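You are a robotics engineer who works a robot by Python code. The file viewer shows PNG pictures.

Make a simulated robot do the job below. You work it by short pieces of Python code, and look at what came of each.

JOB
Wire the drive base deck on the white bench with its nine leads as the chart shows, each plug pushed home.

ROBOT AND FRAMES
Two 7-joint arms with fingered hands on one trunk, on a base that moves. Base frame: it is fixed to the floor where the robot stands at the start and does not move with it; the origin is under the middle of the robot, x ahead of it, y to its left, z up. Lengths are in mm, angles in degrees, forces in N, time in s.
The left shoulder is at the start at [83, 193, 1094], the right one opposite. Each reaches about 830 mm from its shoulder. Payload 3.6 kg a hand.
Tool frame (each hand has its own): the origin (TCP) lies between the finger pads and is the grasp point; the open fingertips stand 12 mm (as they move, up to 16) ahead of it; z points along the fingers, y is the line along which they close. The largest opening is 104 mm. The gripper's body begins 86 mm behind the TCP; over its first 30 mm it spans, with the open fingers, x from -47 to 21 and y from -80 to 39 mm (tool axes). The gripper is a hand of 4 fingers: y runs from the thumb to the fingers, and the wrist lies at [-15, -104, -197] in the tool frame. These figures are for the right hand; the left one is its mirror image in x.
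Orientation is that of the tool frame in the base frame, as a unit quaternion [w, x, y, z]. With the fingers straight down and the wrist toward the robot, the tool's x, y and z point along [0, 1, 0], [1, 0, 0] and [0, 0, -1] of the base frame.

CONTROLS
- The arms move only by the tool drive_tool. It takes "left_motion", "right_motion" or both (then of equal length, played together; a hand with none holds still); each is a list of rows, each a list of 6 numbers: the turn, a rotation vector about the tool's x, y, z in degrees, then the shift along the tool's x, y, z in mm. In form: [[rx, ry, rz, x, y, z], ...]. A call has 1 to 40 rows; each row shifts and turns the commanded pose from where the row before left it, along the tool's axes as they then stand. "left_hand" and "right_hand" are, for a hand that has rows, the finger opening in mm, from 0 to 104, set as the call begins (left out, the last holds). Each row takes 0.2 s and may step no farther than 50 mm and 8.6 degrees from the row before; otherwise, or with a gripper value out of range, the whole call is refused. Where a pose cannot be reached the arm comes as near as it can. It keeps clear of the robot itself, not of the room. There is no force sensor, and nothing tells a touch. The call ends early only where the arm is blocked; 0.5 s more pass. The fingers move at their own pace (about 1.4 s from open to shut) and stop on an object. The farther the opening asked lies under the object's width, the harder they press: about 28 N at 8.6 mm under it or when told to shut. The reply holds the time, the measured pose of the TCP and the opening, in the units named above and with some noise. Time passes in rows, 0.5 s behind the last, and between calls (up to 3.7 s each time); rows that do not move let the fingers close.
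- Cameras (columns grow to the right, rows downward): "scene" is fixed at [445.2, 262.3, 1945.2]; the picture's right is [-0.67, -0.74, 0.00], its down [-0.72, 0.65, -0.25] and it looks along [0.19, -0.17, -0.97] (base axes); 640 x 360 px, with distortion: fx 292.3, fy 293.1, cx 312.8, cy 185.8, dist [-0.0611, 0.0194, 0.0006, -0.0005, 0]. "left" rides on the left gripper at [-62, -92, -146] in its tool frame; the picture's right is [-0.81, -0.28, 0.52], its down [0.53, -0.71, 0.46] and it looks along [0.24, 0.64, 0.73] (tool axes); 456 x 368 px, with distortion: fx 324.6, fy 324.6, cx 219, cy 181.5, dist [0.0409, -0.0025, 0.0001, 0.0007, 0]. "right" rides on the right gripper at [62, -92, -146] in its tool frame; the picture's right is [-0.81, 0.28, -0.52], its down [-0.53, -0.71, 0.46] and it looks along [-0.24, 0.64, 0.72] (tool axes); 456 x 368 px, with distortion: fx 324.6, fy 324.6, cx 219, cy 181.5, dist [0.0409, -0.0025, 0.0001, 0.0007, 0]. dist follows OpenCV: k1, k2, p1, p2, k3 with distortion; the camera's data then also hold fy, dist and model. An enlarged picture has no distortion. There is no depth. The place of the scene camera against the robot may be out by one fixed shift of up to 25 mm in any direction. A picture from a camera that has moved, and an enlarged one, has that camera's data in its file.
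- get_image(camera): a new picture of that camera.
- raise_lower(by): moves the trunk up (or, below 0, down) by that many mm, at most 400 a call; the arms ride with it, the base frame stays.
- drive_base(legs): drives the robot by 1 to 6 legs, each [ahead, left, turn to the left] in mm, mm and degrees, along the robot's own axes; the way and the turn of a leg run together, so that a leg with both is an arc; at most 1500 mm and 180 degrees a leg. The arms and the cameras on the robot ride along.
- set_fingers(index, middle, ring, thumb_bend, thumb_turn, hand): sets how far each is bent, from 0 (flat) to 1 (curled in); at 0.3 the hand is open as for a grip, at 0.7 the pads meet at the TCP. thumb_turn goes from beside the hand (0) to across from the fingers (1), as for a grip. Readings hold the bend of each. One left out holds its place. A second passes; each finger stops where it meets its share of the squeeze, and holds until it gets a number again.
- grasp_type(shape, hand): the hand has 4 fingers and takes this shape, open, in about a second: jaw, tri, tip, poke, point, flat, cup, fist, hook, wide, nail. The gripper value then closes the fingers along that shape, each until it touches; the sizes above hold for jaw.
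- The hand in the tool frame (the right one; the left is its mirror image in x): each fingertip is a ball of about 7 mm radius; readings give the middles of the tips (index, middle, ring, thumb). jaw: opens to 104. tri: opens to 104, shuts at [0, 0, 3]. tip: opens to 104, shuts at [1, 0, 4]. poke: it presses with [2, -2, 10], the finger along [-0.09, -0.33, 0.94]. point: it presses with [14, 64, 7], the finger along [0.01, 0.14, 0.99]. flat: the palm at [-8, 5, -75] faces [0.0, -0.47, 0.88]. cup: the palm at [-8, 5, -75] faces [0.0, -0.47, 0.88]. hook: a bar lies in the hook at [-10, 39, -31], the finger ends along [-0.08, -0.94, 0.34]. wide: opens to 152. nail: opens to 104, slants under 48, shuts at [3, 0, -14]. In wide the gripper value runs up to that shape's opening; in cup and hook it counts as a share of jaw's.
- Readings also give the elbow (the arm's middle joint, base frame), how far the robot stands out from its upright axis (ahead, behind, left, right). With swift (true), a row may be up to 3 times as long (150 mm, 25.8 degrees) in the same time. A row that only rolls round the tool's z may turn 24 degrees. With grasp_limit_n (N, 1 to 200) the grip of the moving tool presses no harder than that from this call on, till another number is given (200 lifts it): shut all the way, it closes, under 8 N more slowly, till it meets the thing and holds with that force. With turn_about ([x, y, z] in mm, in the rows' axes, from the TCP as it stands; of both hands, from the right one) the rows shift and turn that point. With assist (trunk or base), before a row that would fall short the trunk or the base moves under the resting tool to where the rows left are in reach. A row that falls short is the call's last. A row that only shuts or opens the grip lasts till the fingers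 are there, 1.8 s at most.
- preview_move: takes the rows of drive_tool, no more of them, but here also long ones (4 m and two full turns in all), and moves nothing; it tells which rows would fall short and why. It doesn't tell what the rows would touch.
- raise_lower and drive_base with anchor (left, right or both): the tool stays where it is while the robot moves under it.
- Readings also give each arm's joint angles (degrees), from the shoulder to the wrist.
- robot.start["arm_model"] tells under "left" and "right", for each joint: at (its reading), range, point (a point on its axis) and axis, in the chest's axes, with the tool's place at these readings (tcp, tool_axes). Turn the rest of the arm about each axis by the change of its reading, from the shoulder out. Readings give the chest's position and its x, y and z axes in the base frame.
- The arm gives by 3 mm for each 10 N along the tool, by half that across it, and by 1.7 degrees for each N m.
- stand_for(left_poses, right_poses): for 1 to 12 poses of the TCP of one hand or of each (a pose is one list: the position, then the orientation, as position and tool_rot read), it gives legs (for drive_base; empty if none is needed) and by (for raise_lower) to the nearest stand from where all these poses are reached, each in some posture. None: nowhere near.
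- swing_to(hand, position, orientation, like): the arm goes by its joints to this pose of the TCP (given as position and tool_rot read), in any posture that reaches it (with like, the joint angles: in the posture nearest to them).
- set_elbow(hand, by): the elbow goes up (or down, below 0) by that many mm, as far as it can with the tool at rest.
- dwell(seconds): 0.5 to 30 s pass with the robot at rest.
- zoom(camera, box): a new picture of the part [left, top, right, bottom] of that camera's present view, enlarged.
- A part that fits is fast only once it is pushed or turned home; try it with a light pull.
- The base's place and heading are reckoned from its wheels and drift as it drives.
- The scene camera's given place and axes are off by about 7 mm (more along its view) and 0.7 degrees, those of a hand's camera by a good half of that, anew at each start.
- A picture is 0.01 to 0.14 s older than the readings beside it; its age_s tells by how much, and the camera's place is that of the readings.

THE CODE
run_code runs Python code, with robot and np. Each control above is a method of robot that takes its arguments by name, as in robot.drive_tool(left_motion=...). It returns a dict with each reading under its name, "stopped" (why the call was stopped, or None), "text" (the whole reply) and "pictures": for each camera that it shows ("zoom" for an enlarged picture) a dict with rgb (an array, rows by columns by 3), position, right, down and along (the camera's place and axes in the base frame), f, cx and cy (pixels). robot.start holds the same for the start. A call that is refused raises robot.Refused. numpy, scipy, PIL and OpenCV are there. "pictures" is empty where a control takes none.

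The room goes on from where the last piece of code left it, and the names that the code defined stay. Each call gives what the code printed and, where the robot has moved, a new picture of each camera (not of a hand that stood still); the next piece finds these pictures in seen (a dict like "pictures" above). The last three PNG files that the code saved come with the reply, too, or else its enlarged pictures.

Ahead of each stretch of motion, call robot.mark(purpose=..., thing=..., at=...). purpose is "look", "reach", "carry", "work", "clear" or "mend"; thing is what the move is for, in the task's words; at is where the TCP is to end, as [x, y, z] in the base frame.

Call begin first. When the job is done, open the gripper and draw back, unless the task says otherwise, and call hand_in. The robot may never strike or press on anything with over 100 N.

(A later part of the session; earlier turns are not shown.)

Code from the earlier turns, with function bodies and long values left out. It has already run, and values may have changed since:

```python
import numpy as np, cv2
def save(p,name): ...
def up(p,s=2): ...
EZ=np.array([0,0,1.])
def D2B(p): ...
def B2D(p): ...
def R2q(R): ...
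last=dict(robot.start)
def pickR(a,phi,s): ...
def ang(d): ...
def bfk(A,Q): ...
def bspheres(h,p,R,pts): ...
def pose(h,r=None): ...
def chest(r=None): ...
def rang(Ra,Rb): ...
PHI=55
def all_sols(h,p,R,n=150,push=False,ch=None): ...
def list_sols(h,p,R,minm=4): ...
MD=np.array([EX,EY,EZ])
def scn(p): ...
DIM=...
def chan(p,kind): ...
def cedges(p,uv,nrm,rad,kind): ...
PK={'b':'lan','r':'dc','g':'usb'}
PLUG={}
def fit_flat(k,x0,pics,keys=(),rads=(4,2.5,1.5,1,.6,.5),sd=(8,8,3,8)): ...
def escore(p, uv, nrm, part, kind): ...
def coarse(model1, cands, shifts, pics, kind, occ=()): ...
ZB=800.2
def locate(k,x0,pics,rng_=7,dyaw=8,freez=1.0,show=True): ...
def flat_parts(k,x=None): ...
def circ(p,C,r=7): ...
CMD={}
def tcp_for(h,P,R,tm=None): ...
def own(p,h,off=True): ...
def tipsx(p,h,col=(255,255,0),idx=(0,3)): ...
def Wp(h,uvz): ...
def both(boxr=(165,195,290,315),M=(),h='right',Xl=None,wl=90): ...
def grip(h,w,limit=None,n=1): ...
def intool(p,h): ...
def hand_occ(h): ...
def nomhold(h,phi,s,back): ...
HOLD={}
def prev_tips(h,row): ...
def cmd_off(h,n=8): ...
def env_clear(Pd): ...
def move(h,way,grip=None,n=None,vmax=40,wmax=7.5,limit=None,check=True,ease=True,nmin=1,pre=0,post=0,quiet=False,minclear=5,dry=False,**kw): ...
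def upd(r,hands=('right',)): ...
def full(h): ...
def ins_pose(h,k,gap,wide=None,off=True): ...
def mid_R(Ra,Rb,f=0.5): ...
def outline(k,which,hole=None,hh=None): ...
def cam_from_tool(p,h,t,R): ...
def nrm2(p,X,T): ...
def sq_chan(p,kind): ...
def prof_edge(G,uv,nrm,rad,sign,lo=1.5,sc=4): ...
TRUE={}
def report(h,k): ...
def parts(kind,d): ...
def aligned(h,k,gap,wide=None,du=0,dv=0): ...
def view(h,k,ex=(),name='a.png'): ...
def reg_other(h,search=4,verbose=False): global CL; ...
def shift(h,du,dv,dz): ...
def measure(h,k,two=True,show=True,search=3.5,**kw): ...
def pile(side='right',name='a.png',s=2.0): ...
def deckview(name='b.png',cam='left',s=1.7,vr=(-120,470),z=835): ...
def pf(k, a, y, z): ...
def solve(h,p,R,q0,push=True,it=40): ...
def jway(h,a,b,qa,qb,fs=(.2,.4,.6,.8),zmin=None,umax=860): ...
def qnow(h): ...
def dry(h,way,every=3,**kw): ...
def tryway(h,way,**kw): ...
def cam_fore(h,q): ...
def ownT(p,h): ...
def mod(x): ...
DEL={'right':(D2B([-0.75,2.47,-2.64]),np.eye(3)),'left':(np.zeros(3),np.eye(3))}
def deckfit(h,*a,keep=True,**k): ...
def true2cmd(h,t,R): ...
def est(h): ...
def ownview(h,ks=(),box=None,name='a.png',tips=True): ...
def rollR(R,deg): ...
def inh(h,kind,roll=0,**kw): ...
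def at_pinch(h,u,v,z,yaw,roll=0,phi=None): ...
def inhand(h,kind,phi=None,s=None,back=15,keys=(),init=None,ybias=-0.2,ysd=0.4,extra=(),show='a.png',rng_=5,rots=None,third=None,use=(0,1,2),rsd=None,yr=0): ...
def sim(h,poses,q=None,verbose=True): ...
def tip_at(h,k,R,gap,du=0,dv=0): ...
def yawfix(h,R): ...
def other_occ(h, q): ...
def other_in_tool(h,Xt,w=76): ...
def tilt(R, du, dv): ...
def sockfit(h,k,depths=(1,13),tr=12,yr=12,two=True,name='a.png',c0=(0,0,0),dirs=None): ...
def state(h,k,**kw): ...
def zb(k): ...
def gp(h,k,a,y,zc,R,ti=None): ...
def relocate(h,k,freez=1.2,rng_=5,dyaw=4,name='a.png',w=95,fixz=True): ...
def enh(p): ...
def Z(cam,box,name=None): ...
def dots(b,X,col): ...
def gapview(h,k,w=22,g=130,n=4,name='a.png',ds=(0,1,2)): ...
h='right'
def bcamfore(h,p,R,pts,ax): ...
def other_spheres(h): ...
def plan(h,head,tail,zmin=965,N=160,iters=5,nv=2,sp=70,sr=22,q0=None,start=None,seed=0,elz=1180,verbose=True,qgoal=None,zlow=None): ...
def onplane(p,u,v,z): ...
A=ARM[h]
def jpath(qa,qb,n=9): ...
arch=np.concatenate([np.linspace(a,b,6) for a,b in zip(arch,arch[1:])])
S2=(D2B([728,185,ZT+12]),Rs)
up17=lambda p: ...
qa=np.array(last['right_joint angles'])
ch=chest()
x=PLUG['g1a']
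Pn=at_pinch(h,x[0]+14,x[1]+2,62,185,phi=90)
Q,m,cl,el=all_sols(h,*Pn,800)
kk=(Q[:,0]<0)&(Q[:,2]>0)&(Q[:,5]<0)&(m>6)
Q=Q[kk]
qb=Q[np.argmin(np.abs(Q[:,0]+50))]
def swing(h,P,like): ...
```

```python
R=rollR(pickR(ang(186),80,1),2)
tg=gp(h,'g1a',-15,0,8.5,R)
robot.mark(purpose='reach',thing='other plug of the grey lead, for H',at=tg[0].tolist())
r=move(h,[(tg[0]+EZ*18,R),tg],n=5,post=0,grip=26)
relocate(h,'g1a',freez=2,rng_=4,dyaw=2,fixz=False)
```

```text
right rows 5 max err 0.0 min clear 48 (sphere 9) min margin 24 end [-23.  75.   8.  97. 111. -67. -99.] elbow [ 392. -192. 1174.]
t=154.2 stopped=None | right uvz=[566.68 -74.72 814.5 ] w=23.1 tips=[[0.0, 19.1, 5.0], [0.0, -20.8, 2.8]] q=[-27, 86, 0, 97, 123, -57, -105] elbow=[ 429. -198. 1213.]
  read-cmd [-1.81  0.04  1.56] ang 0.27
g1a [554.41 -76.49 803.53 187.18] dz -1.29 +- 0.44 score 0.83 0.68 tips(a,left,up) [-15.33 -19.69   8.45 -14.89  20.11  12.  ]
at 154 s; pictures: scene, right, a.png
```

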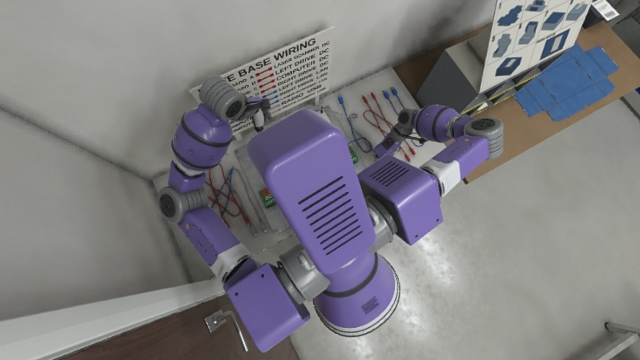

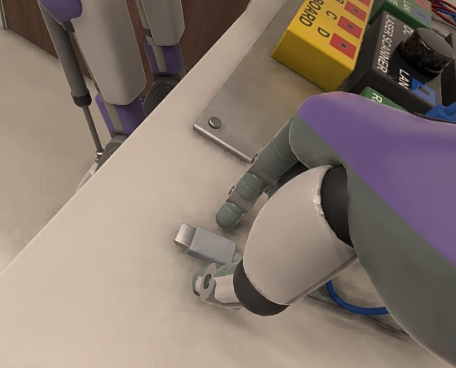

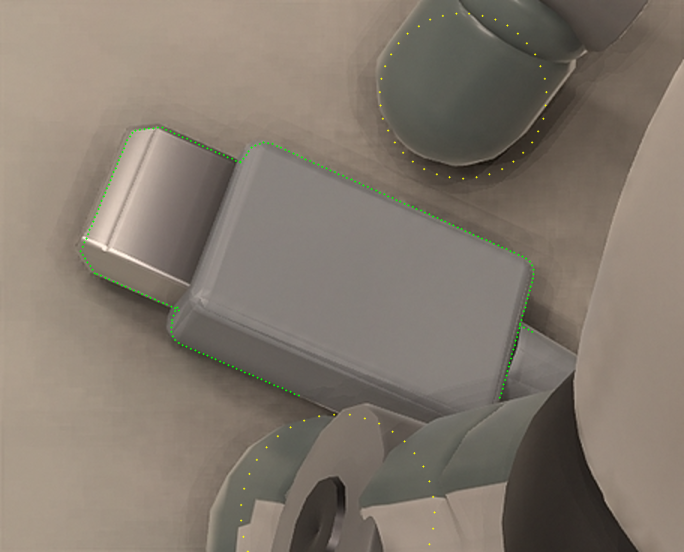

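```python
DEL[h]=(DEL[h][0]+EZ*1.0,DEL[h][1])
Pa=gp(h,'g1a',-15,0,8.0,rollR(pickR(ang(186),80,1),1))
Pb=at_pinch(h,530,-77,8.2,168,roll=1,phi=72); Pc=at_pinch(h,503,-62,8.2,140,roll=1,phi=62); Pd=at_pinch(h,493,-45,8.2,118,roll=1,phi=55)
dry(h,[Pa,Pb,Pc,Pd],every=2,vmax=15,wmax=6)
list_sols(h,*Pd,minm=10)
# bench front edge from the hand camera
p=cam_from_tool(full(h),h,*est(h)); 
for uv in((0,273),(100,148),(200,23)): print(onplane(p,*uv,ZB))
```

```text
right rows 14 max err 0.0 min clear 29 (sphere 9) min margin 23 end [-42.  42.  32.  98. 115. -62. -58.] elbow [ 234. -129. 1125.]
[568. -76. 811.] [ -20.   83.   -5.   95.  123.  -59. -104.] 0.0 46 [ 420. -196. 1206.]
[545. -78. 811.] [ -42.   82.   14.   95.  128.  -56. -100.] 0.0 44 [ 406. -198. 1213.]
[525. -77. 811.] [-42.  72.  19.  96. 122. -61. -90.] 0.0 42 [ 360. -193. 1189.]
[514. -73. 811.] [-42.  65.  23.  96. 120. -63. -82.] 0.0 39 [ 327. -184. 1172.]
[505. -66. 811.] [-42.  58.  26.  96. 118. -63. -73.] 0.0 36 [ 298. -173. 1158.]
[499. -59. 811.] [-42.  51.  28.  97. 117. -63. -66.] 0.0 33 [ 269. -156. 1144.]
[494. -51. 811.] [-42.  45.  31.  98. 116. -62. -60.] 0.0 29 [ 242. -137. 1131.]
every row is in reach
   [ -11.   13.   56.   98.   78. -105.  -53.] m10 cl29 elbow [264.   3. 988.]
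   [-30.  29.  41.  98.  99. -80. -52.] m35 cl29 elbow [ 224.  -75. 1063.]
   [-48.  50.  28.  98. 126. -54. -63.] m18 cl29 elbow [ 252. -153. 1157.]
   [  17.   95.  -82.   98. -152.  -42. -124.] m12 cl29 elbow [ 428. -199. 1253.]
   [ -13.   96.  -55.   98. -146.  -44. -128.] m18 cl29 elbow [ 443. -196. 1254.]
   [-29.  28.  41.  98. -81.  80. 128.] m35 cl29 elbow [ 224.  -74. 1062.]
   [-46.  47.  29.  98. -59.  57. 119.] m20 cl29 elbow [ 243. -144. 1144.]
   [  64.   96. -124.   98.   19.   40.   63.] m23 cl29 elbow [ 406. -201. 1249.]
   [  40.   95. -102.   98.   24.   41.   59.] m45 cl29 elbow [ 418. -200. 1252.]
   [ 10.  95. -75.  98.  29.  43.  55.] m46 cl29 elbow [ 431. -198. 1253.]
   [-15.  96. -53.  98.  34.  44.  51.] m46 cl29 elbow [ 444. -196. 1254.]
   [-39. 100. -33.  98.  43.  48.  45.] m27 cl29 elbow [ 469. -191. 1254.]
   [156.  83. 135.  98.  36.  45.  50.] m12 cl29 elbow [ 451. -195. 1255.]
[ 486.15 -136.76  800.2 ]
[478.11 -52.61 800.2 ]
[462.76 127.68 800.2 ]
at 154 s; pictures: scene
```

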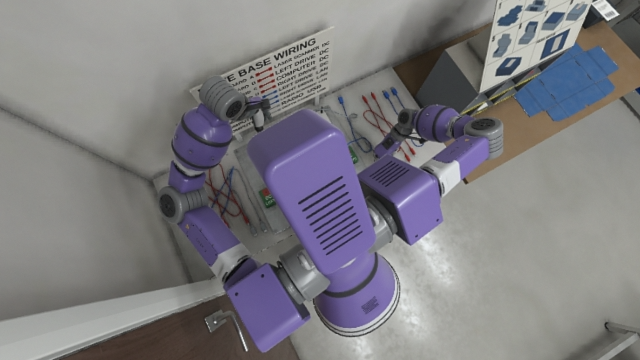

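```python
pz_=cam_from_tool(Z(h,[40,100,160,200]),h,*est(h)); save(up(pz_,1.6),'a.png')
g=cv2.GaussianBlur(p['rgb'].astype(np.float32).mean(2),(0,0),0.8)
pts=[]
for vv in range(40,260,10):
    u0=200-(vv-23)*0.8; us=np.arange(int(u0)-8,int(u0)+9); us=us[us>0]; d=g[vv,us+1]-g[vv,us-1]; i=np.argmax(np.abs(d)); pts.append(np.r_[onplane(p,us[i],vv,ZB),d[i]])
pts=np.array(pts); print(pts.round(1)); print(np.polyfit(pts[:,1],pts[:,0],1))
```

```text
[[ 461.2   86.5  800.2  -32.7]
 [ 468.8   75.8  800.2   -7.6]
 [ 465.    52.2  800.2  -15.3]
 [ 467.6   37.9  800.2   18.6]
 [ 466.8   20.9  800.2  -22.7]
 [ 470.2    9.6  800.2  -21.2]
 [ 470.8   -3.7  800.2  -29.2]
 [ 472.   -15.6  800.2   -8.5]
 [ 474.   -25.9  800.2  -12.5]
 [ 473.6  -37.7  800.2  -51.7]
 [ 474.1  -47.9  800.2   67.1]
 [ 477.2  -55.3  800.2  -57. ]
 [ 480.6  -62.1  800.2  -31.5]
 [ 482.2  -69.9  800.2   29.2]
 [ 483.3  -77.6  800.2   20.3]
 [ 484.3  -85.   800.2    9.6]
 [ 484.9  -92.2  800.2    5.2]
 [ 485.5  -99.1  800.2   24.2]
 [ 486.  -105.6  800.2   31.3]
 [ 485.8 -112.3  800.2   25.8]
 [ 486.  -118.4  800.2   24. ]
 [ 485.9 -124.4  800.2   20.5]]
[ -0.12 471.91]
at 154 s; pictures: a.png
```

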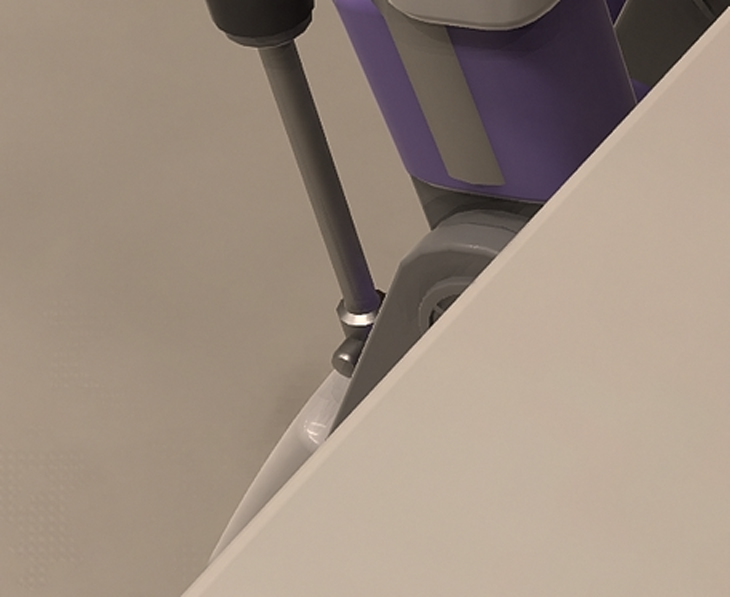

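```python
for uv in((182,596),(330,440),(543,203),(729,7)): print(onplane(pz_,uv[0]/1.6,uv[1]/1.6,ZB-0.5))
for uv in((0,273),(30,238),(205,30)):
    q=cam_from_tool(Z(h,[max(0,uv[0]-30),max(0,uv[1]-30),max(0,uv[0]-30)+76,max(0,uv[1]-30)+61]),h,*est(h))
save(up(cam_from_tool(Z(h,[0,190,120,290]),h,*est(h)),1.6),'a.png'); pz2=cam_from_tool(Z(h,[0,190,120,290]),h,*est(h))
```

```text
[486.14 -91.14 799.7 ]
[486.39 -69.6  799.7 ]
[485.88 -30.61 799.7 ]
[486.25  11.   799.7 ]
at 154 s; pictures: a.png
```

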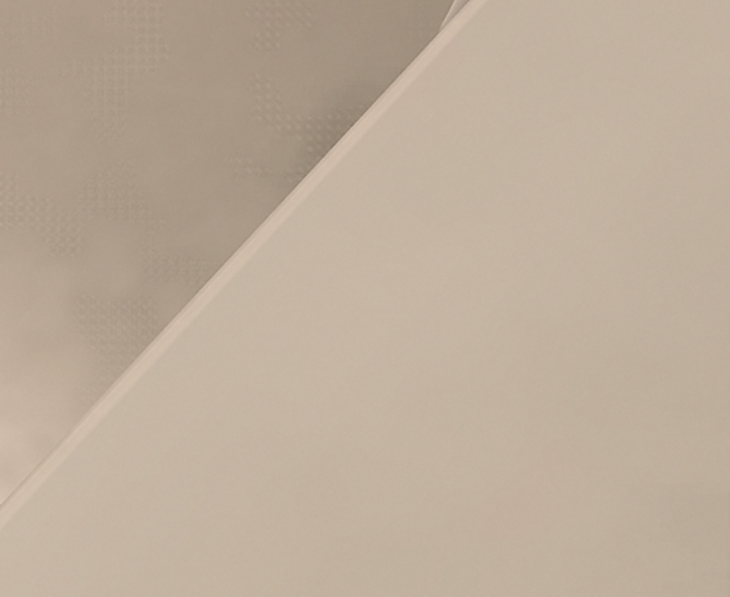

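```python
r=robot.set_elbow(hand='right',by=-80); upd(r)
r=move(h,[Pa],n=1,post=5,grip=6,limit=6)
inh(h,'usb',roll=0,phi=80,back=15,show='b.png')
if last['right_gripper_width']>9:
    robot.mark(purpose='carry',thing='grey plug to the bench edge, for a firm grip',at=Pd[0].tolist())
    r=move(h,[Pb,Pc],vmax=15,wmax=7)
    ownview(h,name='a.png')
```

```text
t=155.4 stopped=None | right uvz=[567.07 -74.21 814.3 ] w=22.9 tips=[[0.3, 19.8, 5.0], [0.0, -20.8, 2.8]] q=[-18, 65, 12, 97, 101, -77, -96] elbow=[ 365. -179. 1136.]
right rows 1 max err 0.0 min clear 47 (sphere 9) min margin 37 end [-17.  65.  10.  95. 102. -78. -97.] elbow [ 369. -177. 1134.]
t=156.9 stopped=None | right uvz=[569.48 -75.55 813.1 ] w=8.8 tips=[[0.4, 12.4, 5.3], [-0.1, -15.1, 2.3]] q=[-17, 65, 11, 96, 102, -78, -97] elbow=[ 370. -173. 1133.]
  read-cmd [ 0.44 -0.14  1.65] ang 0.17
inhand x [ 1.78 -0.61  3.7   4.14 -2.92 -1.17] inl 0.8 tip [24.6  -2.45 13.1 ] centre-mid [-0.57  3.59] back 17.0
  tips in plug axes [-16.68  14.14  -3.21 -17.28 -13.51  -4.05]
at 157 s; pictures: scene, right, b.png
```

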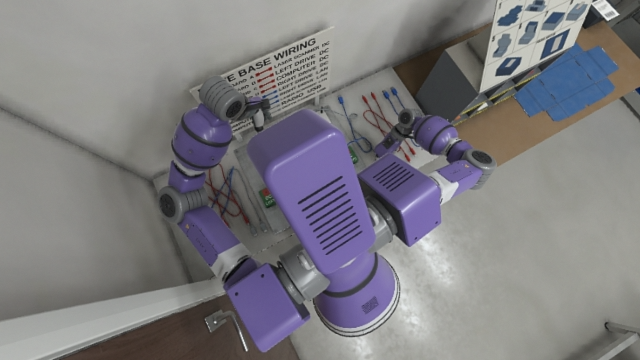

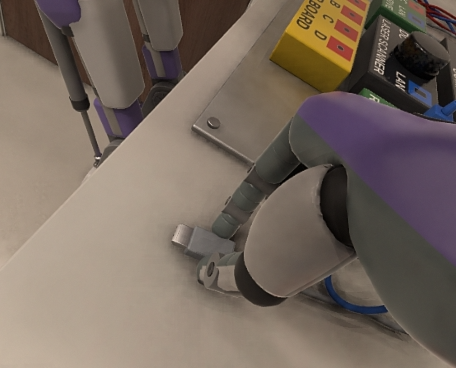

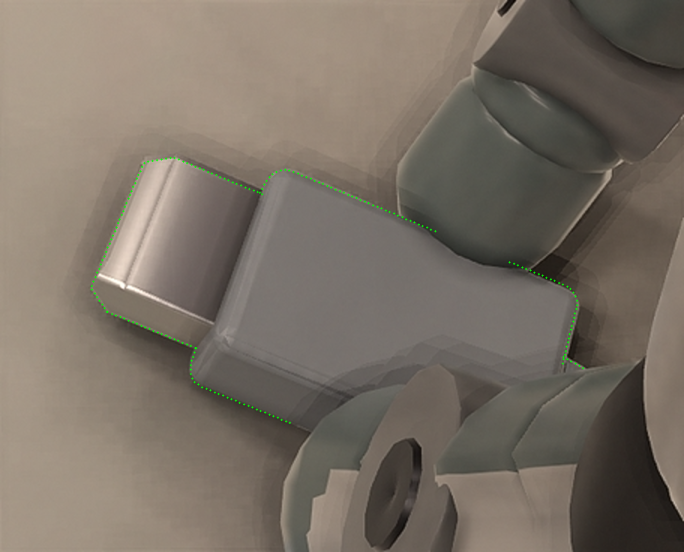

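```python
robot.mark(purpose='carry',thing='grey plug to the bench edge, for a firm grip',at=Pd[0].tolist())
r=move(h,[Pb,Pc],vmax=15,wmax=7)
def flatfit(h,k,u,v,yaw,a=-16.5,**kw):
    PLUG[k]=np.r_[np.array([u,v])-a*np.array([np.cos(np.radians(yaw)),np.sin(np.radians(yaw))]),zb(k)+DIM[PK[k[0]]]['T']/2,yaw]; return relocate(h,k,fixz=False,**kw)
flatfit(h,'g1a',503,-62,146,freez=1,rng_=5,dyaw=12)
```

```text
right rows 9 max err 0.0 min clear 35 (sphere 9) min margin 30 end [-36.  50.  29.  96. 109. -71. -68.] elbow [ 275. -150. 1123.]
t=159.1 stopped=None | right uvz=[505.49 -66.32 811.8 ] w=11.6 tips=[[1.5, 12.3, 3.9], [-0.1, -15.1, 2.3]] q=[-36, 50, 29, 96, 110, -71, -68] elbow=[ 274. -151. 1124.]
  read-cmd [ 2.03 -1.76  0.75] ang 0.16
g1a [488.75 -53.27 807.28 139.81] dz 2.46 +- 0.46 score 0.70 0.58 tips(a,left,up) [-15.83 -14.84   6.44 -18.09  12.54   7.58]
at 159 s; pictures: scene, right, a.png
```

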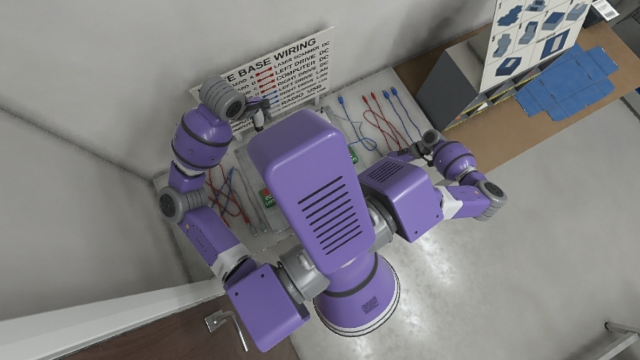

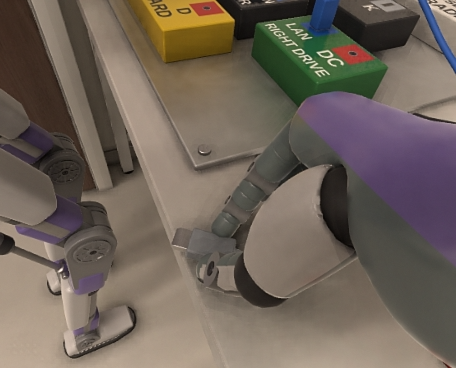

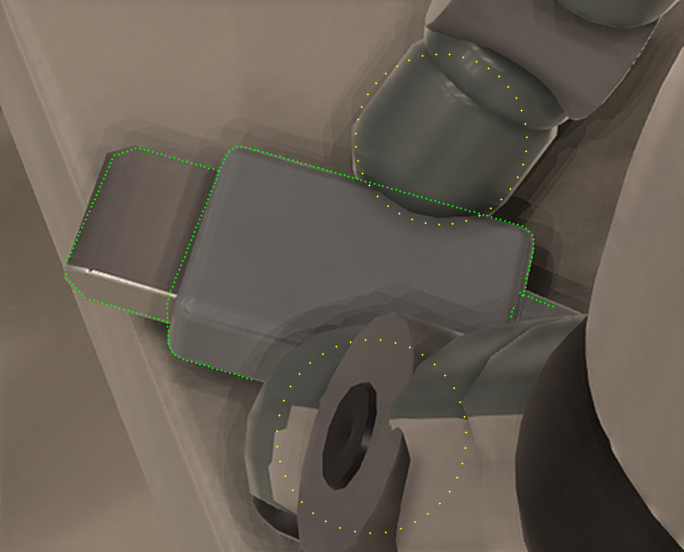

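```python
Pd=at_pinch(h,491,-46,8.0,118,roll=0,phi=55)
r=move(h,[Pd],vmax=15,wmax=7)
inh(h,'usb',roll=0,back=16,rots=[(a,b,c) for a in(-4,0,4) for b in(-16,-12,-8,-4,0,4,8) for c in(-6,0,6)],show='b.png')
p=ownview(h,name='a.png')
```

```text
right rows 5 max err 0.0 min clear 28 (sphere 9) min margin 28 end [-38.  37.  35.  98. 110. -68. -57.] elbow [ 225. -110. 1104.]
t=160.8 stopped=None | right uvz=[492.34 -50.38 811.6 ] w=11.7 tips=[[1.5, 12.3, 3.9], [0.3, -14.2, 3.0]] q=[-41, 40, 34, 98, 115, -64, -59] elbow=[ 231. -124. 1117.]
  read-cmd [ 1.46 -0.79  1.08] ang 0.30
inhand x [ 0.62 -0.61  3.6  -0.95  5.61 -4.96] inl 0.73 tip [21.   -3.71 18.95] centre-mid [-0.59  3.63] back 16.3
  tips in plug axes [-16.72  13.88  -3.44 -15.92 -12.65  -3.85]
at 161 s; pictures: scene, right, b.png, a.png
```

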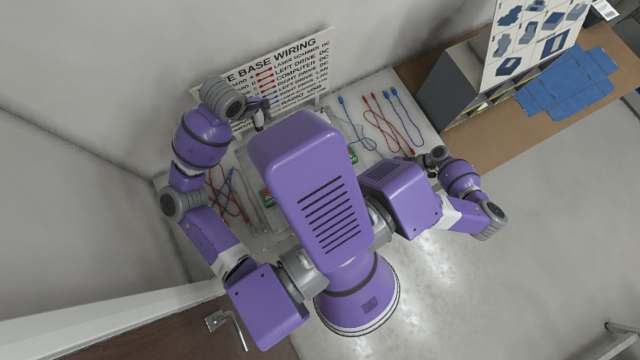

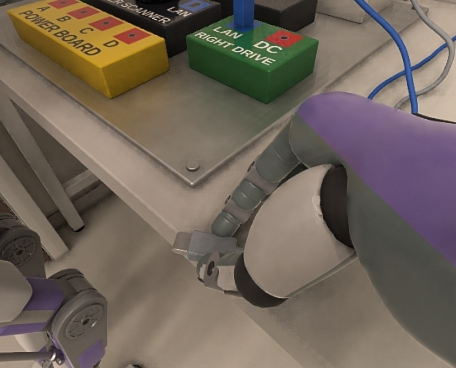

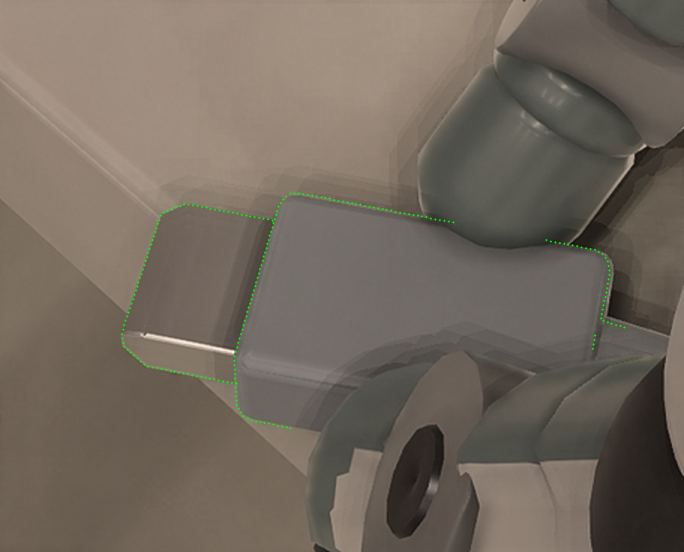

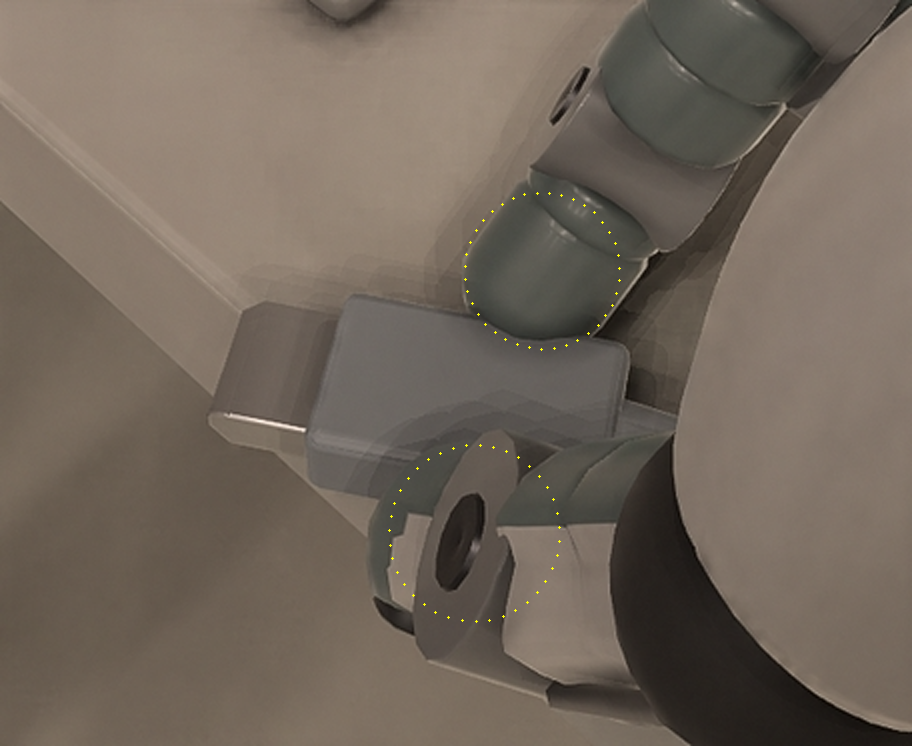

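```python
for uv in((0,97),(120,200),(238,308)): print(onplane(p,uv[0]/2,uv[1]/2,ZB-1.0))
tt,Rt=est(h); H=HOLD[h]
print('tips',[B2D(tt+Rt@np.array(last['right_fingertips'][i])) for i in(0,3)])
print('plug front',B2D(tt+Rt@H['o']),'centre',B2D(tt+Rt@(H['o']-13*H['R'][:,0])),'axis',B2D(Rt@H['R'][:,0]),'y',B2D(Rt@H['R'][:,1]))
t,R=pose(h); deckfit(h,main='RDC',init=(tt,Rt),show=None,search=4,keep=False)
```

```text
[484.29  22.28 799.2 ]
[484.29   2.3  799.2 ]
[483.78 -16.26 799.2 ]
tips [array([501.61, -39.76, 809.18]), array([478.92, -53.52, 809.23])]
plug front [480.77 -33.02 807.17] centre [487.81 -43.87 805.9 ] axis [-0.54  0.84  0.1 ] y [0.84 0.54 0.02]
deck: true-cmd [ 4.26 -0.53  1.81] true-read [2.8  0.26 0.73] rot [ 0.04 -0.05  0.63] [] sd [0.63 0.23 0.29] RDC:48/48,24/24
  TIP rel RDC [-194.62  -72.64  -30.21] front z -31.09 tilt u,v -31.6 47.5 yaw 33.5
at 161 s; pictures: 1495_zoom.png
```

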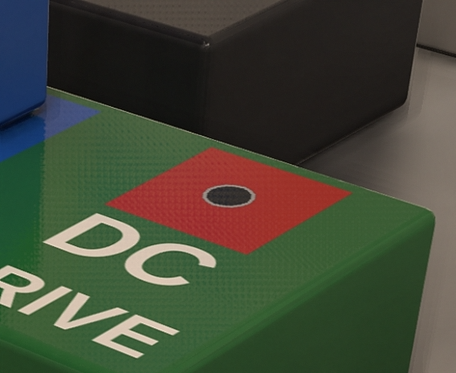

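```python
Pe=at_pinch(h,489,-43,8.0,107,roll=0,phi=55); Pf=at_pinch(h,489,-43,4.0,107,roll=-10,phi=55)
r=move(h,[Pe,Pf],vmax=15,wmax=5,post=1)
inh(h,'usb',roll=5,back=16,rots=[(a,b,c) for a in(-4,0,4,8,12) for b in(-8,-4,0,4,8) for c in(-12,-6,0,6)],show='b.png')
```

```text
right rows 6 max err 0.0 min clear 25 (sphere 9) min margin 25 end [-36.  25.  40.  96. 115. -69. -65.] elbow [ 192.  -59. 1077.]
t=162.4 stopped=None | right uvz=[488.22 -46.79 808.4 ] w=12.4 tips=[[1.5, 12.3, 3.9], [1.7, -13.7, 2.6]] q=[-40, 28, 37, 97, 120, -64, -67] elbow=[ 190.  -78. 1096.]
  read-cmd [0.41 0.18 1.93] ang 0.26
inhand x [ 0.47 -0.51  3.11  7.17  0.38 -4.52] inl 0.75 tip [20.66 -3.17 20.2 ] centre-mid [-0.47  3.12] back 16.5
  tips in plug axes [-17.22  13.03  -4.19 -15.74 -12.88  -2.11]
at 162 s; pictures: scene, right, b.png
```

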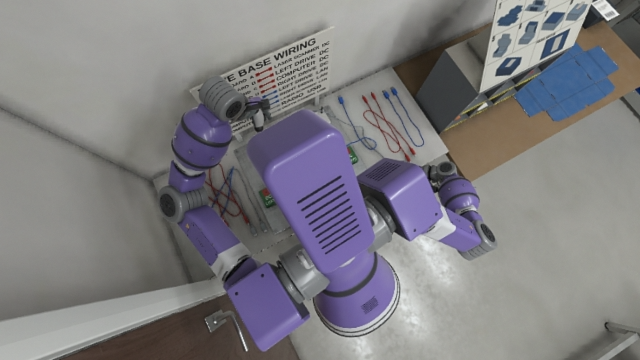

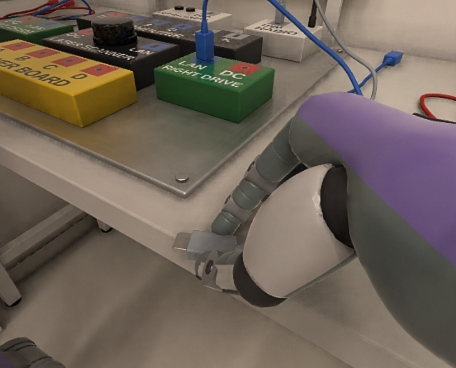

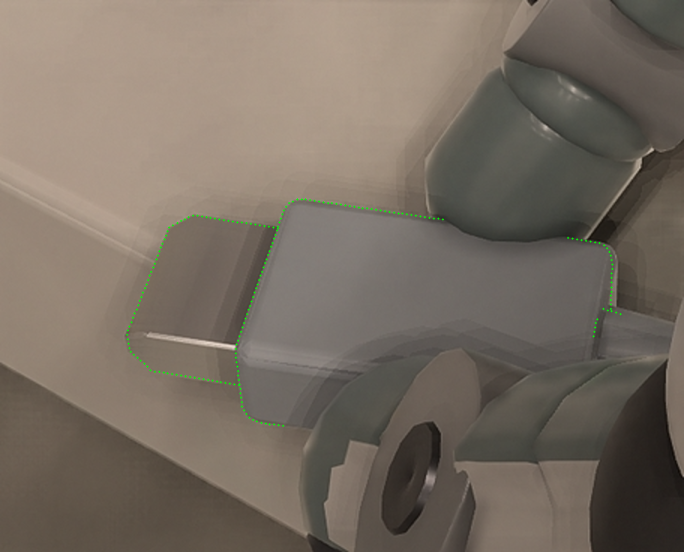

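```python
def geom(h,main='RDC',**kw):
    tt,Rt=est(h); HH_=HOLD.get(h); HOLD[h]=None
    deckfit(h,main=main,init=(tt,Rt),show=None,search=4,keep=False,maxd=400); HOLD[h]=H=HH_
    tt,Rt=TRUE[h]; z0=np.array([0,0,ZB])
    print('tips',[B2D(tt+Rt@np.array(last[h+'_fingertips'][i]))-z0 for i in(0,3)])
    if H: print('plug front',B2D(tt+Rt@H['o'])-z0,'centre',B2D(tt+Rt@(H['o']-13*H['R'][:,0]))-z0,'axis',B2D(Rt@H['R'][:,0]),'y',B2D(Rt@H['R'][:,1]))
geom(h)
p=cam_from_tool(H['p'] if False else Z(h,[120,185,260,300]),h,*TRUE[h]); save(up(p,1.6),'a.png')
```

```text
deck: true-cmd [ 2.38 -0.04  3.92] true-read [ 1.97 -0.22  1.98] rot [-0.14  0.18  0.15] [] sd [0.17 0.05 0.06] C:48/48,24/24 D:48/48,24/24 RLAN:36/48,3/32 RDC:48/48,24/24
tips [array([501.12, -40.01,   9.97]), array([476.63, -48.19,   6.7 ])]
plug front [482.86 -28.78   5.03] centre [487.66 -40.86   5.15] axis [-0.37  0.93 -0.01] y [0.93 0.37 0.05]
at 162 s; pictures: a.png
```

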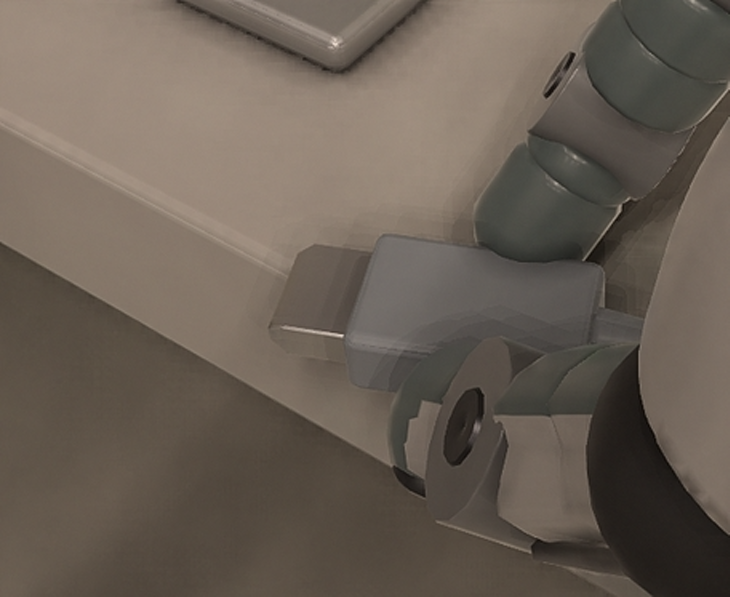

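```python
r=move(h,[shift(h,0,0,-4.5)],n=2,post=1)
inh(h,'usb',init=True,back=16,show='b.png'); geom(h)
```

```text
right rows 2 max err 0.0 min clear 21 (sphere 9) min margin 28 end [-38.  27.  38.  95. 118. -66. -67.] elbow [ 194.  -69. 1085.]
t=163.0 stopped=None | right uvz=[488.49 -47.03 808.  ] w=12.7 tips=[[1.5, 12.3, 3.9], [1.7, -13.7, 2.6]] q=[-40, 28, 37, 96, 120, -64, -67] elbow=[ 191.  -74. 1093.]
  read-cmd [ 0.68 -0.06  6.03] ang 0.35
inhand x [ 0.83 -0.55  2.7   7.54  0.52 -4.56] inl 0.74 tip [21.23 -3.23 20.02] centre-mid [-0.48  2.71] back 16.8
  tips in plug axes [-17.6   13.07  -3.87 -16.1  -12.83  -1.62]
deck: true-cmd [ 2.36  1.91 -2.1 ] true-read [ 1.68  1.97 -8.13] rot [-0.07 -0.08 -0.22] [] sd [2.34 1.71 0.66] C:3/48,0/24 D:1/48,0/24 RLAN:1/48,0/32 RDC:12/48,0/24
tips [array([501.15, -38.13,  -0.48]), array([476.61, -46.14,  -3.87])]
plug front [482.75 -26.46  -5.03] centre [487.49 -38.57  -4.95] axis [-0.36  0.93 -0.01] y [0.93 0.36 0.04]
at 163 s; pictures: scene, b.png
```

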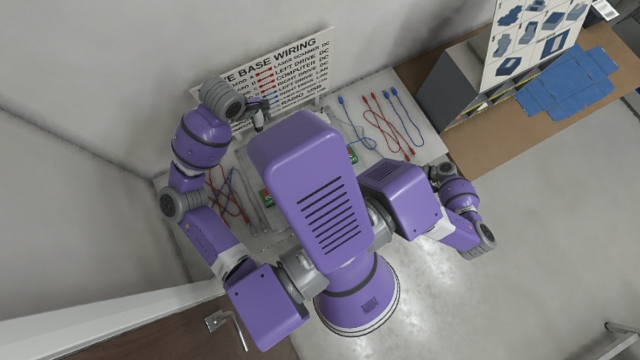

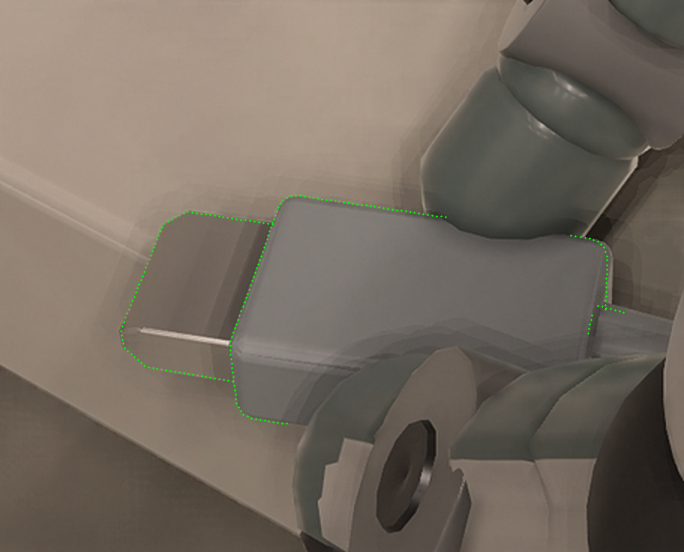

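```python
r=move(h,[shift(h,0,0,4.0)],n=1,post=0)
r=move(h,[shift(h,0.5,0,-1.5)],n=1,pre=3,post=1,grip=19)
DEL[h]=(D2B([2.4,0,2.5]),np.eye(3)); Hs=HOLD[h]; HOLD[h]=None
geom(h); DEL[h]=(TRUE[h][0]-CMD[h][0],np.eye(3))
PLUG['g1a']=np.array([482.8,-29,804.8,114]); relocate(h,'g1a',freez=1,rng_=4,dyaw=12,fixz=False)
```

```text
right rows 1 max err 0.0 min clear 25 (sphere 9) min margin 27 end [-39.  28.  37.  96. 119. -65. -66.] elbow [ 192.  -73. 1090.]
t=163.4 stopped=None | right uvz=[488.39 -47.06 808.1 ] w=12.7 tips=[[1.5, 12.3, 3.9], [1.7, -13.7, 2.6]] q=[-40, 28, 37, 96, 120, -64, -67] elbow=[ 193.  -76. 1094.]
  read-cmd [ 0.58 -0.08  2.13] ang 0.19
right rows 1 max err 0.0 min clear 23 (sphere 9) min margin 28 end [-38.  28.  37.  96. 119. -65. -67.] elbow [ 193.  -73. 1089.]
t=165.5 stopped=None | right uvz=[488.24 -46.89 808.4 ] w=21.0 tips=[[1.5, 14.0, 2.9], [1.3, -17.3, 2.1]] q=[-40, 28, 37, 96, 120, -64, -67] elbow=[ 192.  -72. 1090.]
  read-cmd [-0.06  0.09  3.93] ang 0.38
deck: true-cmd [ 1.57 -0.17  5.12] true-read [ 1.64 -0.26  1.19] rot [-0.1  -0.22  0.16] [] sd [0.17 0.05 0.06] C:48/48,24/24 D:48/48,24/24 RLAN:36/48,6/32 RDC:48/48,24/24
tips [array([502.45, -40.24,  10.38]), array([473.11, -49.96,   5.36])]
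g1a [478.19 -33.72 807.28 124.52] dz 2.46 +- 0.33 score 0.72 0.8 tips(a,left,up) [-19.16 -16.29   7.87 -10.45  13.38   2.96]
at 166 s; pictures: scene, right, a.png
```

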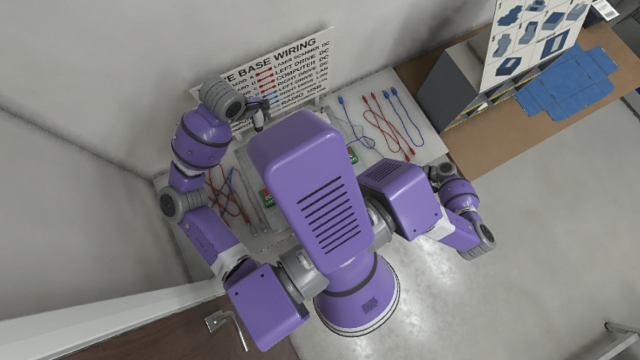

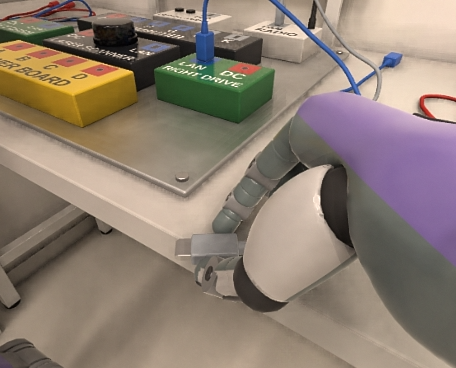

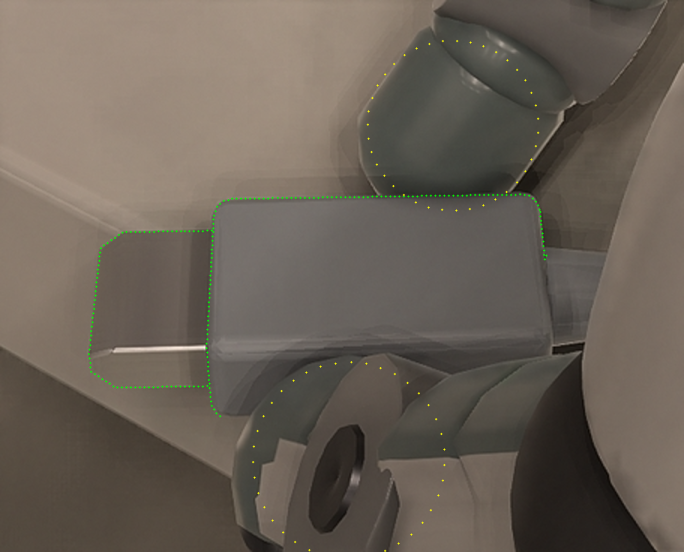

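```python
# express the hand relative to the plug as seen: the plug lies flat, so take its fitted height as the bench
DEL[h]=(DEL[h][0]-EZ*2.46-EZ*2.2,np.eye(3))   # second term: the arm is pressed by about 2.2 mm now
R=rollR(pickR(ang(121),PHI,1),-14)
tg=gp(h,'g1a',-15.5,0.5,3.9,R); print(B2D(tg[0]-CMD[h][0]))
r=move(h,[tg],n=3,post=1)
relocate(h,'g1a',freez=1.5,rng_=4,dyaw=12,fixz=False)
```

```text
[-1.67 -2.02  2.51]
right rows 3 max err 0.0 min clear 24 (sphere 9) min margin 29 end [-33.  33.  35.  89. 119. -77. -75.] elbow [ 224.  -93. 1079.]
  camera near forearm in rows [2]
t=166.9 stopped=None | right uvz=[486.52 -51.04 808.1 ] w=16.3 tips=[[0.3, 13.5, 3.9], [-0.2, -17.1, 2.8]] q=[-35, 35, 34, 89, 122, -75, -76] elbow=[ 227.  -99. 1088.]
  read-cmd [-0.12 -2.05  1.12] ang 0.44
g1a [474.13 -38.35 805.39 136.66] dz 0.57 +- 0.27 score 0.82 0.86 tips(a,left,up) [-19.01 -15.78   7.01 -11.96  13.23   0.2 ]
at 167 s; pictures: scene, right, a.png
```

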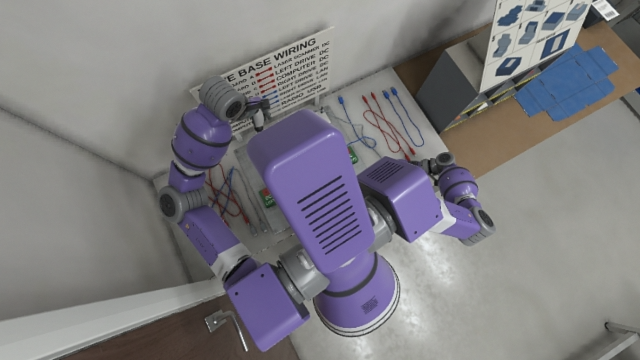

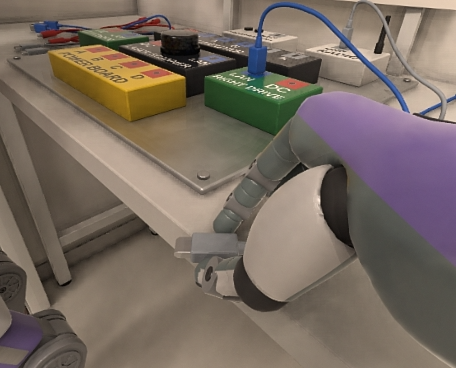

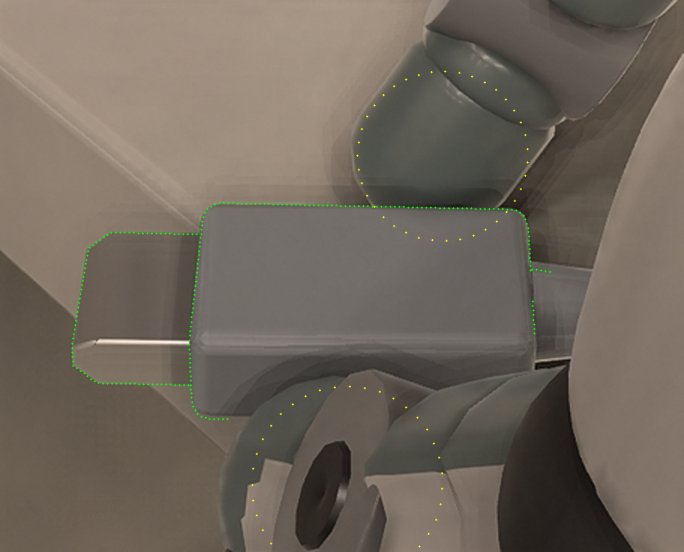

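```python
robot.mark(purpose='reach',thing='firm grip on the grey plug',at=CMD[h][0].tolist())
r=grip(h,6,limit=8,n=3)
inh(h,'usb',roll=5,back=16,rots=[(a,b,c) for a in(0,4,8,12,16) for b in(-8,-4,0,4,8) for c in(-15,-10,-5,0)],show='b.png')
r=grip(h,6,limit=200,n=2)
inh(h,'usb',init=True,back=16)
```

```text
t=168.2 stopped=None | right uvz=[486.69 -50.9  807.8 ] w=15.5 tips=[[1.2, 13.1, 3.6], [-1.1, -14.9, 1.5]] q=[-35, 35, 34, 89, 122, -75, -76] elbow=[ 225.  -99. 1087.]
inhand x [ -0.4   -0.82  -0.86  10.65   3.31 -14.31] inl 0.71 tip [20.81 -7.88 14.27] centre-mid [-0.85 -0.87] back 15.9
  tips in plug axes [-17.83  14.76  -1.8  -13.89 -12.68   3.18]
t=169.1 stopped=None | right uvz=[486.73 -50.68 808.  ] w=12.2 tips=[[1.2, 10.8, 2.3], [0.9, -13.8, 1.4]] q=[-35, 35, 34, 89, 122, -75, -76] elbow=[ 225.  -99. 1087.]
inhand x [ -0.7   -0.19  -0.27   8.35   2.7  -10.21] inl 0.82 tip [21.4  -6.1  14.33] centre-mid [-0.3 -0.3] back 15.4
  tips in plug axes [-17.18  12.42  -1.32 -13.55 -11.72   1.83]
at 169 s; pictures: scene, right, b.png, a.png
```

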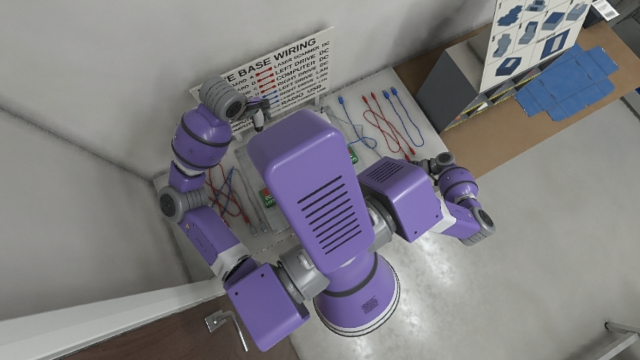

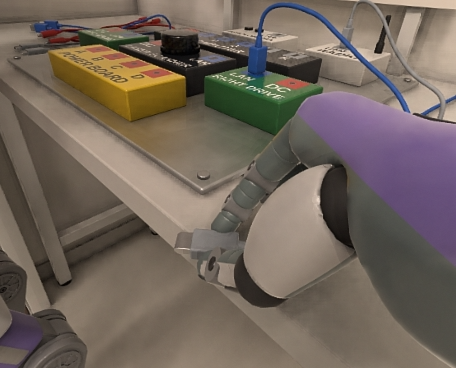

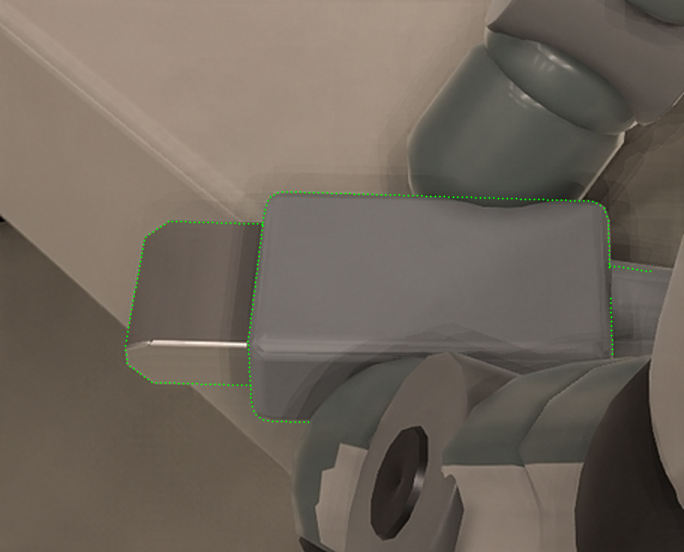

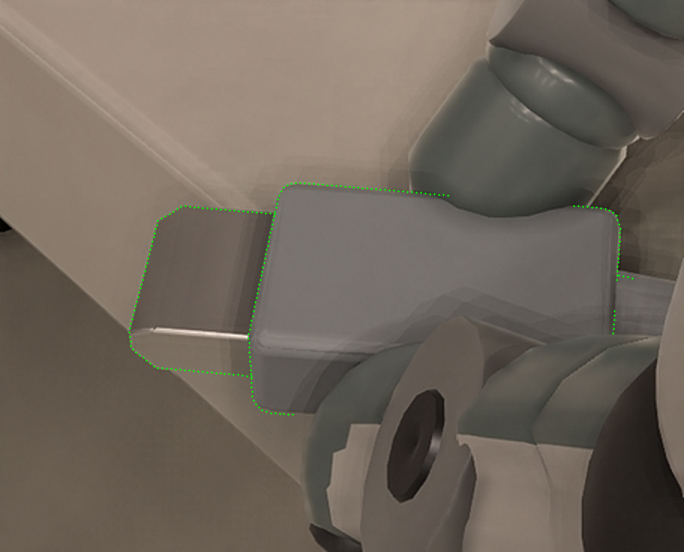

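```python
t0,R0=CMD[h]
DEL[h]=(D2B([2.3,0.8,2.8]),np.eye(3))
Hn=dict(HOLD[h]); 
o0,Rn,mid=nomhold(h,PHI,1,15.5); Hn['o'],Hn['R']=o0,Rn; Hk=HOLD[h]; HOLD[h]=Hn
tA,RA=aligned(h,'H',14); HOLD[h]=Hk
head=[(t0+D2B([6,-8,45]),R0),(t0+D2B([45,-30,130]),R0)]
way=plan(h,head,[(tA+EZ*55,RA),(tA,RA)],zmin=985,nv=2)
dry(h,way)
```

```text
cost 34.7 pen(err,marg,sing,clear,cam,elbow,low) [0.  6.6 0.  0.  1.4 0.  0. ] end [ 25.  -0. -31. 102. -60. -94.   5.] vias [[666.0, -18.0, 985.0], [796.0, 12.0, 985.0]]
right rows 23 max err 0.0 min clear 46 (sphere 9) min margin 7 end [ 25.  -0. -31. 102. -60. -94.   5.] elbow [444. 138. 943.]
  camera near forearm in rows [1, 2, 3]
[489. -52. 828.] [-37.  35.  37.  92. 122. -76. -74.] 0.0 46 [ 220. -100. 1096.]
[524. -79. 928.] [-40.  38.  53. 100. 125. -82. -59.] 0.0 102 [ 225. -120. 1120.]
[616. -38. 978.] [-33.  42.  54. 116. 116. -69. -44.] 0.0 125 [ 256. -130. 1105.]
[724.  -4. 985.] [-24.  54.  41. 122.  92. -47. -24.] 0.0 168 [ 321. -160. 1113.]
[797.  14. 985.] [ -6.  64.  17. 128.  41. -45.  21.] 0.0 106 [ 391. -172. 1121.]
[791.  66. 977.] [ 30.  55. -23. 136.  11. -85.  32.] 0.0 107 [ 479. -127. 1071.]
[777. 138. 955.] [  33.   16.  -33.  125.  -34. -107.    4.] 0.0 77 [492.  53. 961.]
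[772. 158. 898.] [ 27.  -0. -31. 105. -60. -97.   2.] 0.0 72 [450. 137. 944.]
every row is in reach
at 169 s; pictures: scene
```

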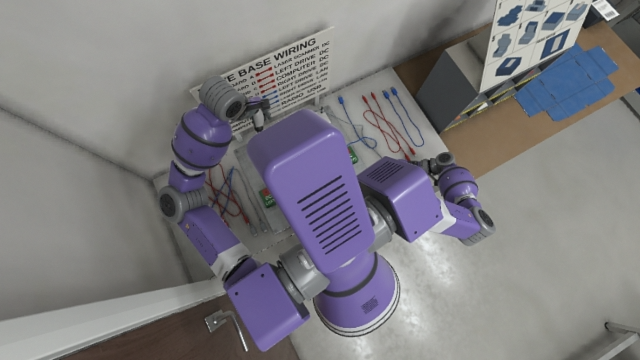

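```python
robot.mark(purpose='carry',thing='grey lead plug to H',at=tA.tolist())
r=move(h,way,post=1)
inh(h,'usb',roll=3,back=15.5,rots=[(a,b,c) for a in(0,4,8) for b in(-8,-4,0,4,8,12) for c in(-10,-5,0,5)],show='b.png')
e=measure(h,'H')
```

```text
right rows 23 max err 0.0 min clear 46 (sphere 9) min margin 7 end [ 25.  -0. -31. 102. -60. -94.   5.] elbow [444. 138. 943.]
  camera near forearm in rows [1, 2, 3]
t=174.8 stopped=None | right uvz=[772.01 159.67 875.6 ] w=11.6 tips=[[1.0, 10.8, 3.8], [0.9, -13.8, 3.0]] q=[35, 11, -45, 101, -46, -107, 16] elbow=[493.  83. 958.]
  read-cmd [-0.24  1.17 -1.04] ang 0.16
inhand x [-0.26 -0.44  0.89  3.48 10.22 -4.89] inl 0.79 tip [22.35 -3.99 14.18] centre-mid [-0.47  0.82] back 15.1
  tips in plug axes [-15.95  12.68  -1.45 -14.31 -11.85  -0.28]
deck: true-cmd [ 1.14  1.47 -0.44] true-read [1.38 0.3  0.59] rot [0.08 0.15 0.09] [] sd [0.02 0.04 0.02] F:46/48,32/32 G:48/48,32/32 H:48/48,28/32 K:41/41,28/32 DUSB:48/48,32/32 RUSB:38/48,18/32
  TIP rel H [-3.68  2.77 10.69] front z 19.46 tilt u,v -4.9 10.1 yaw -3.4
inhand x [ 0.32 -0.3   1.02  4.87 10.32 -5.22] inl 0.74 tip [22.31 -3.94 14.36] centre-mid [-0.28  1.05] back 15.2
  TIP rel H [-3.63  2.6  10.61] front z 19.38 tilt u,v -5.2 10.2 yaw -4.8
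at 175 s; pictures: scene, right, b.png, a.png
```

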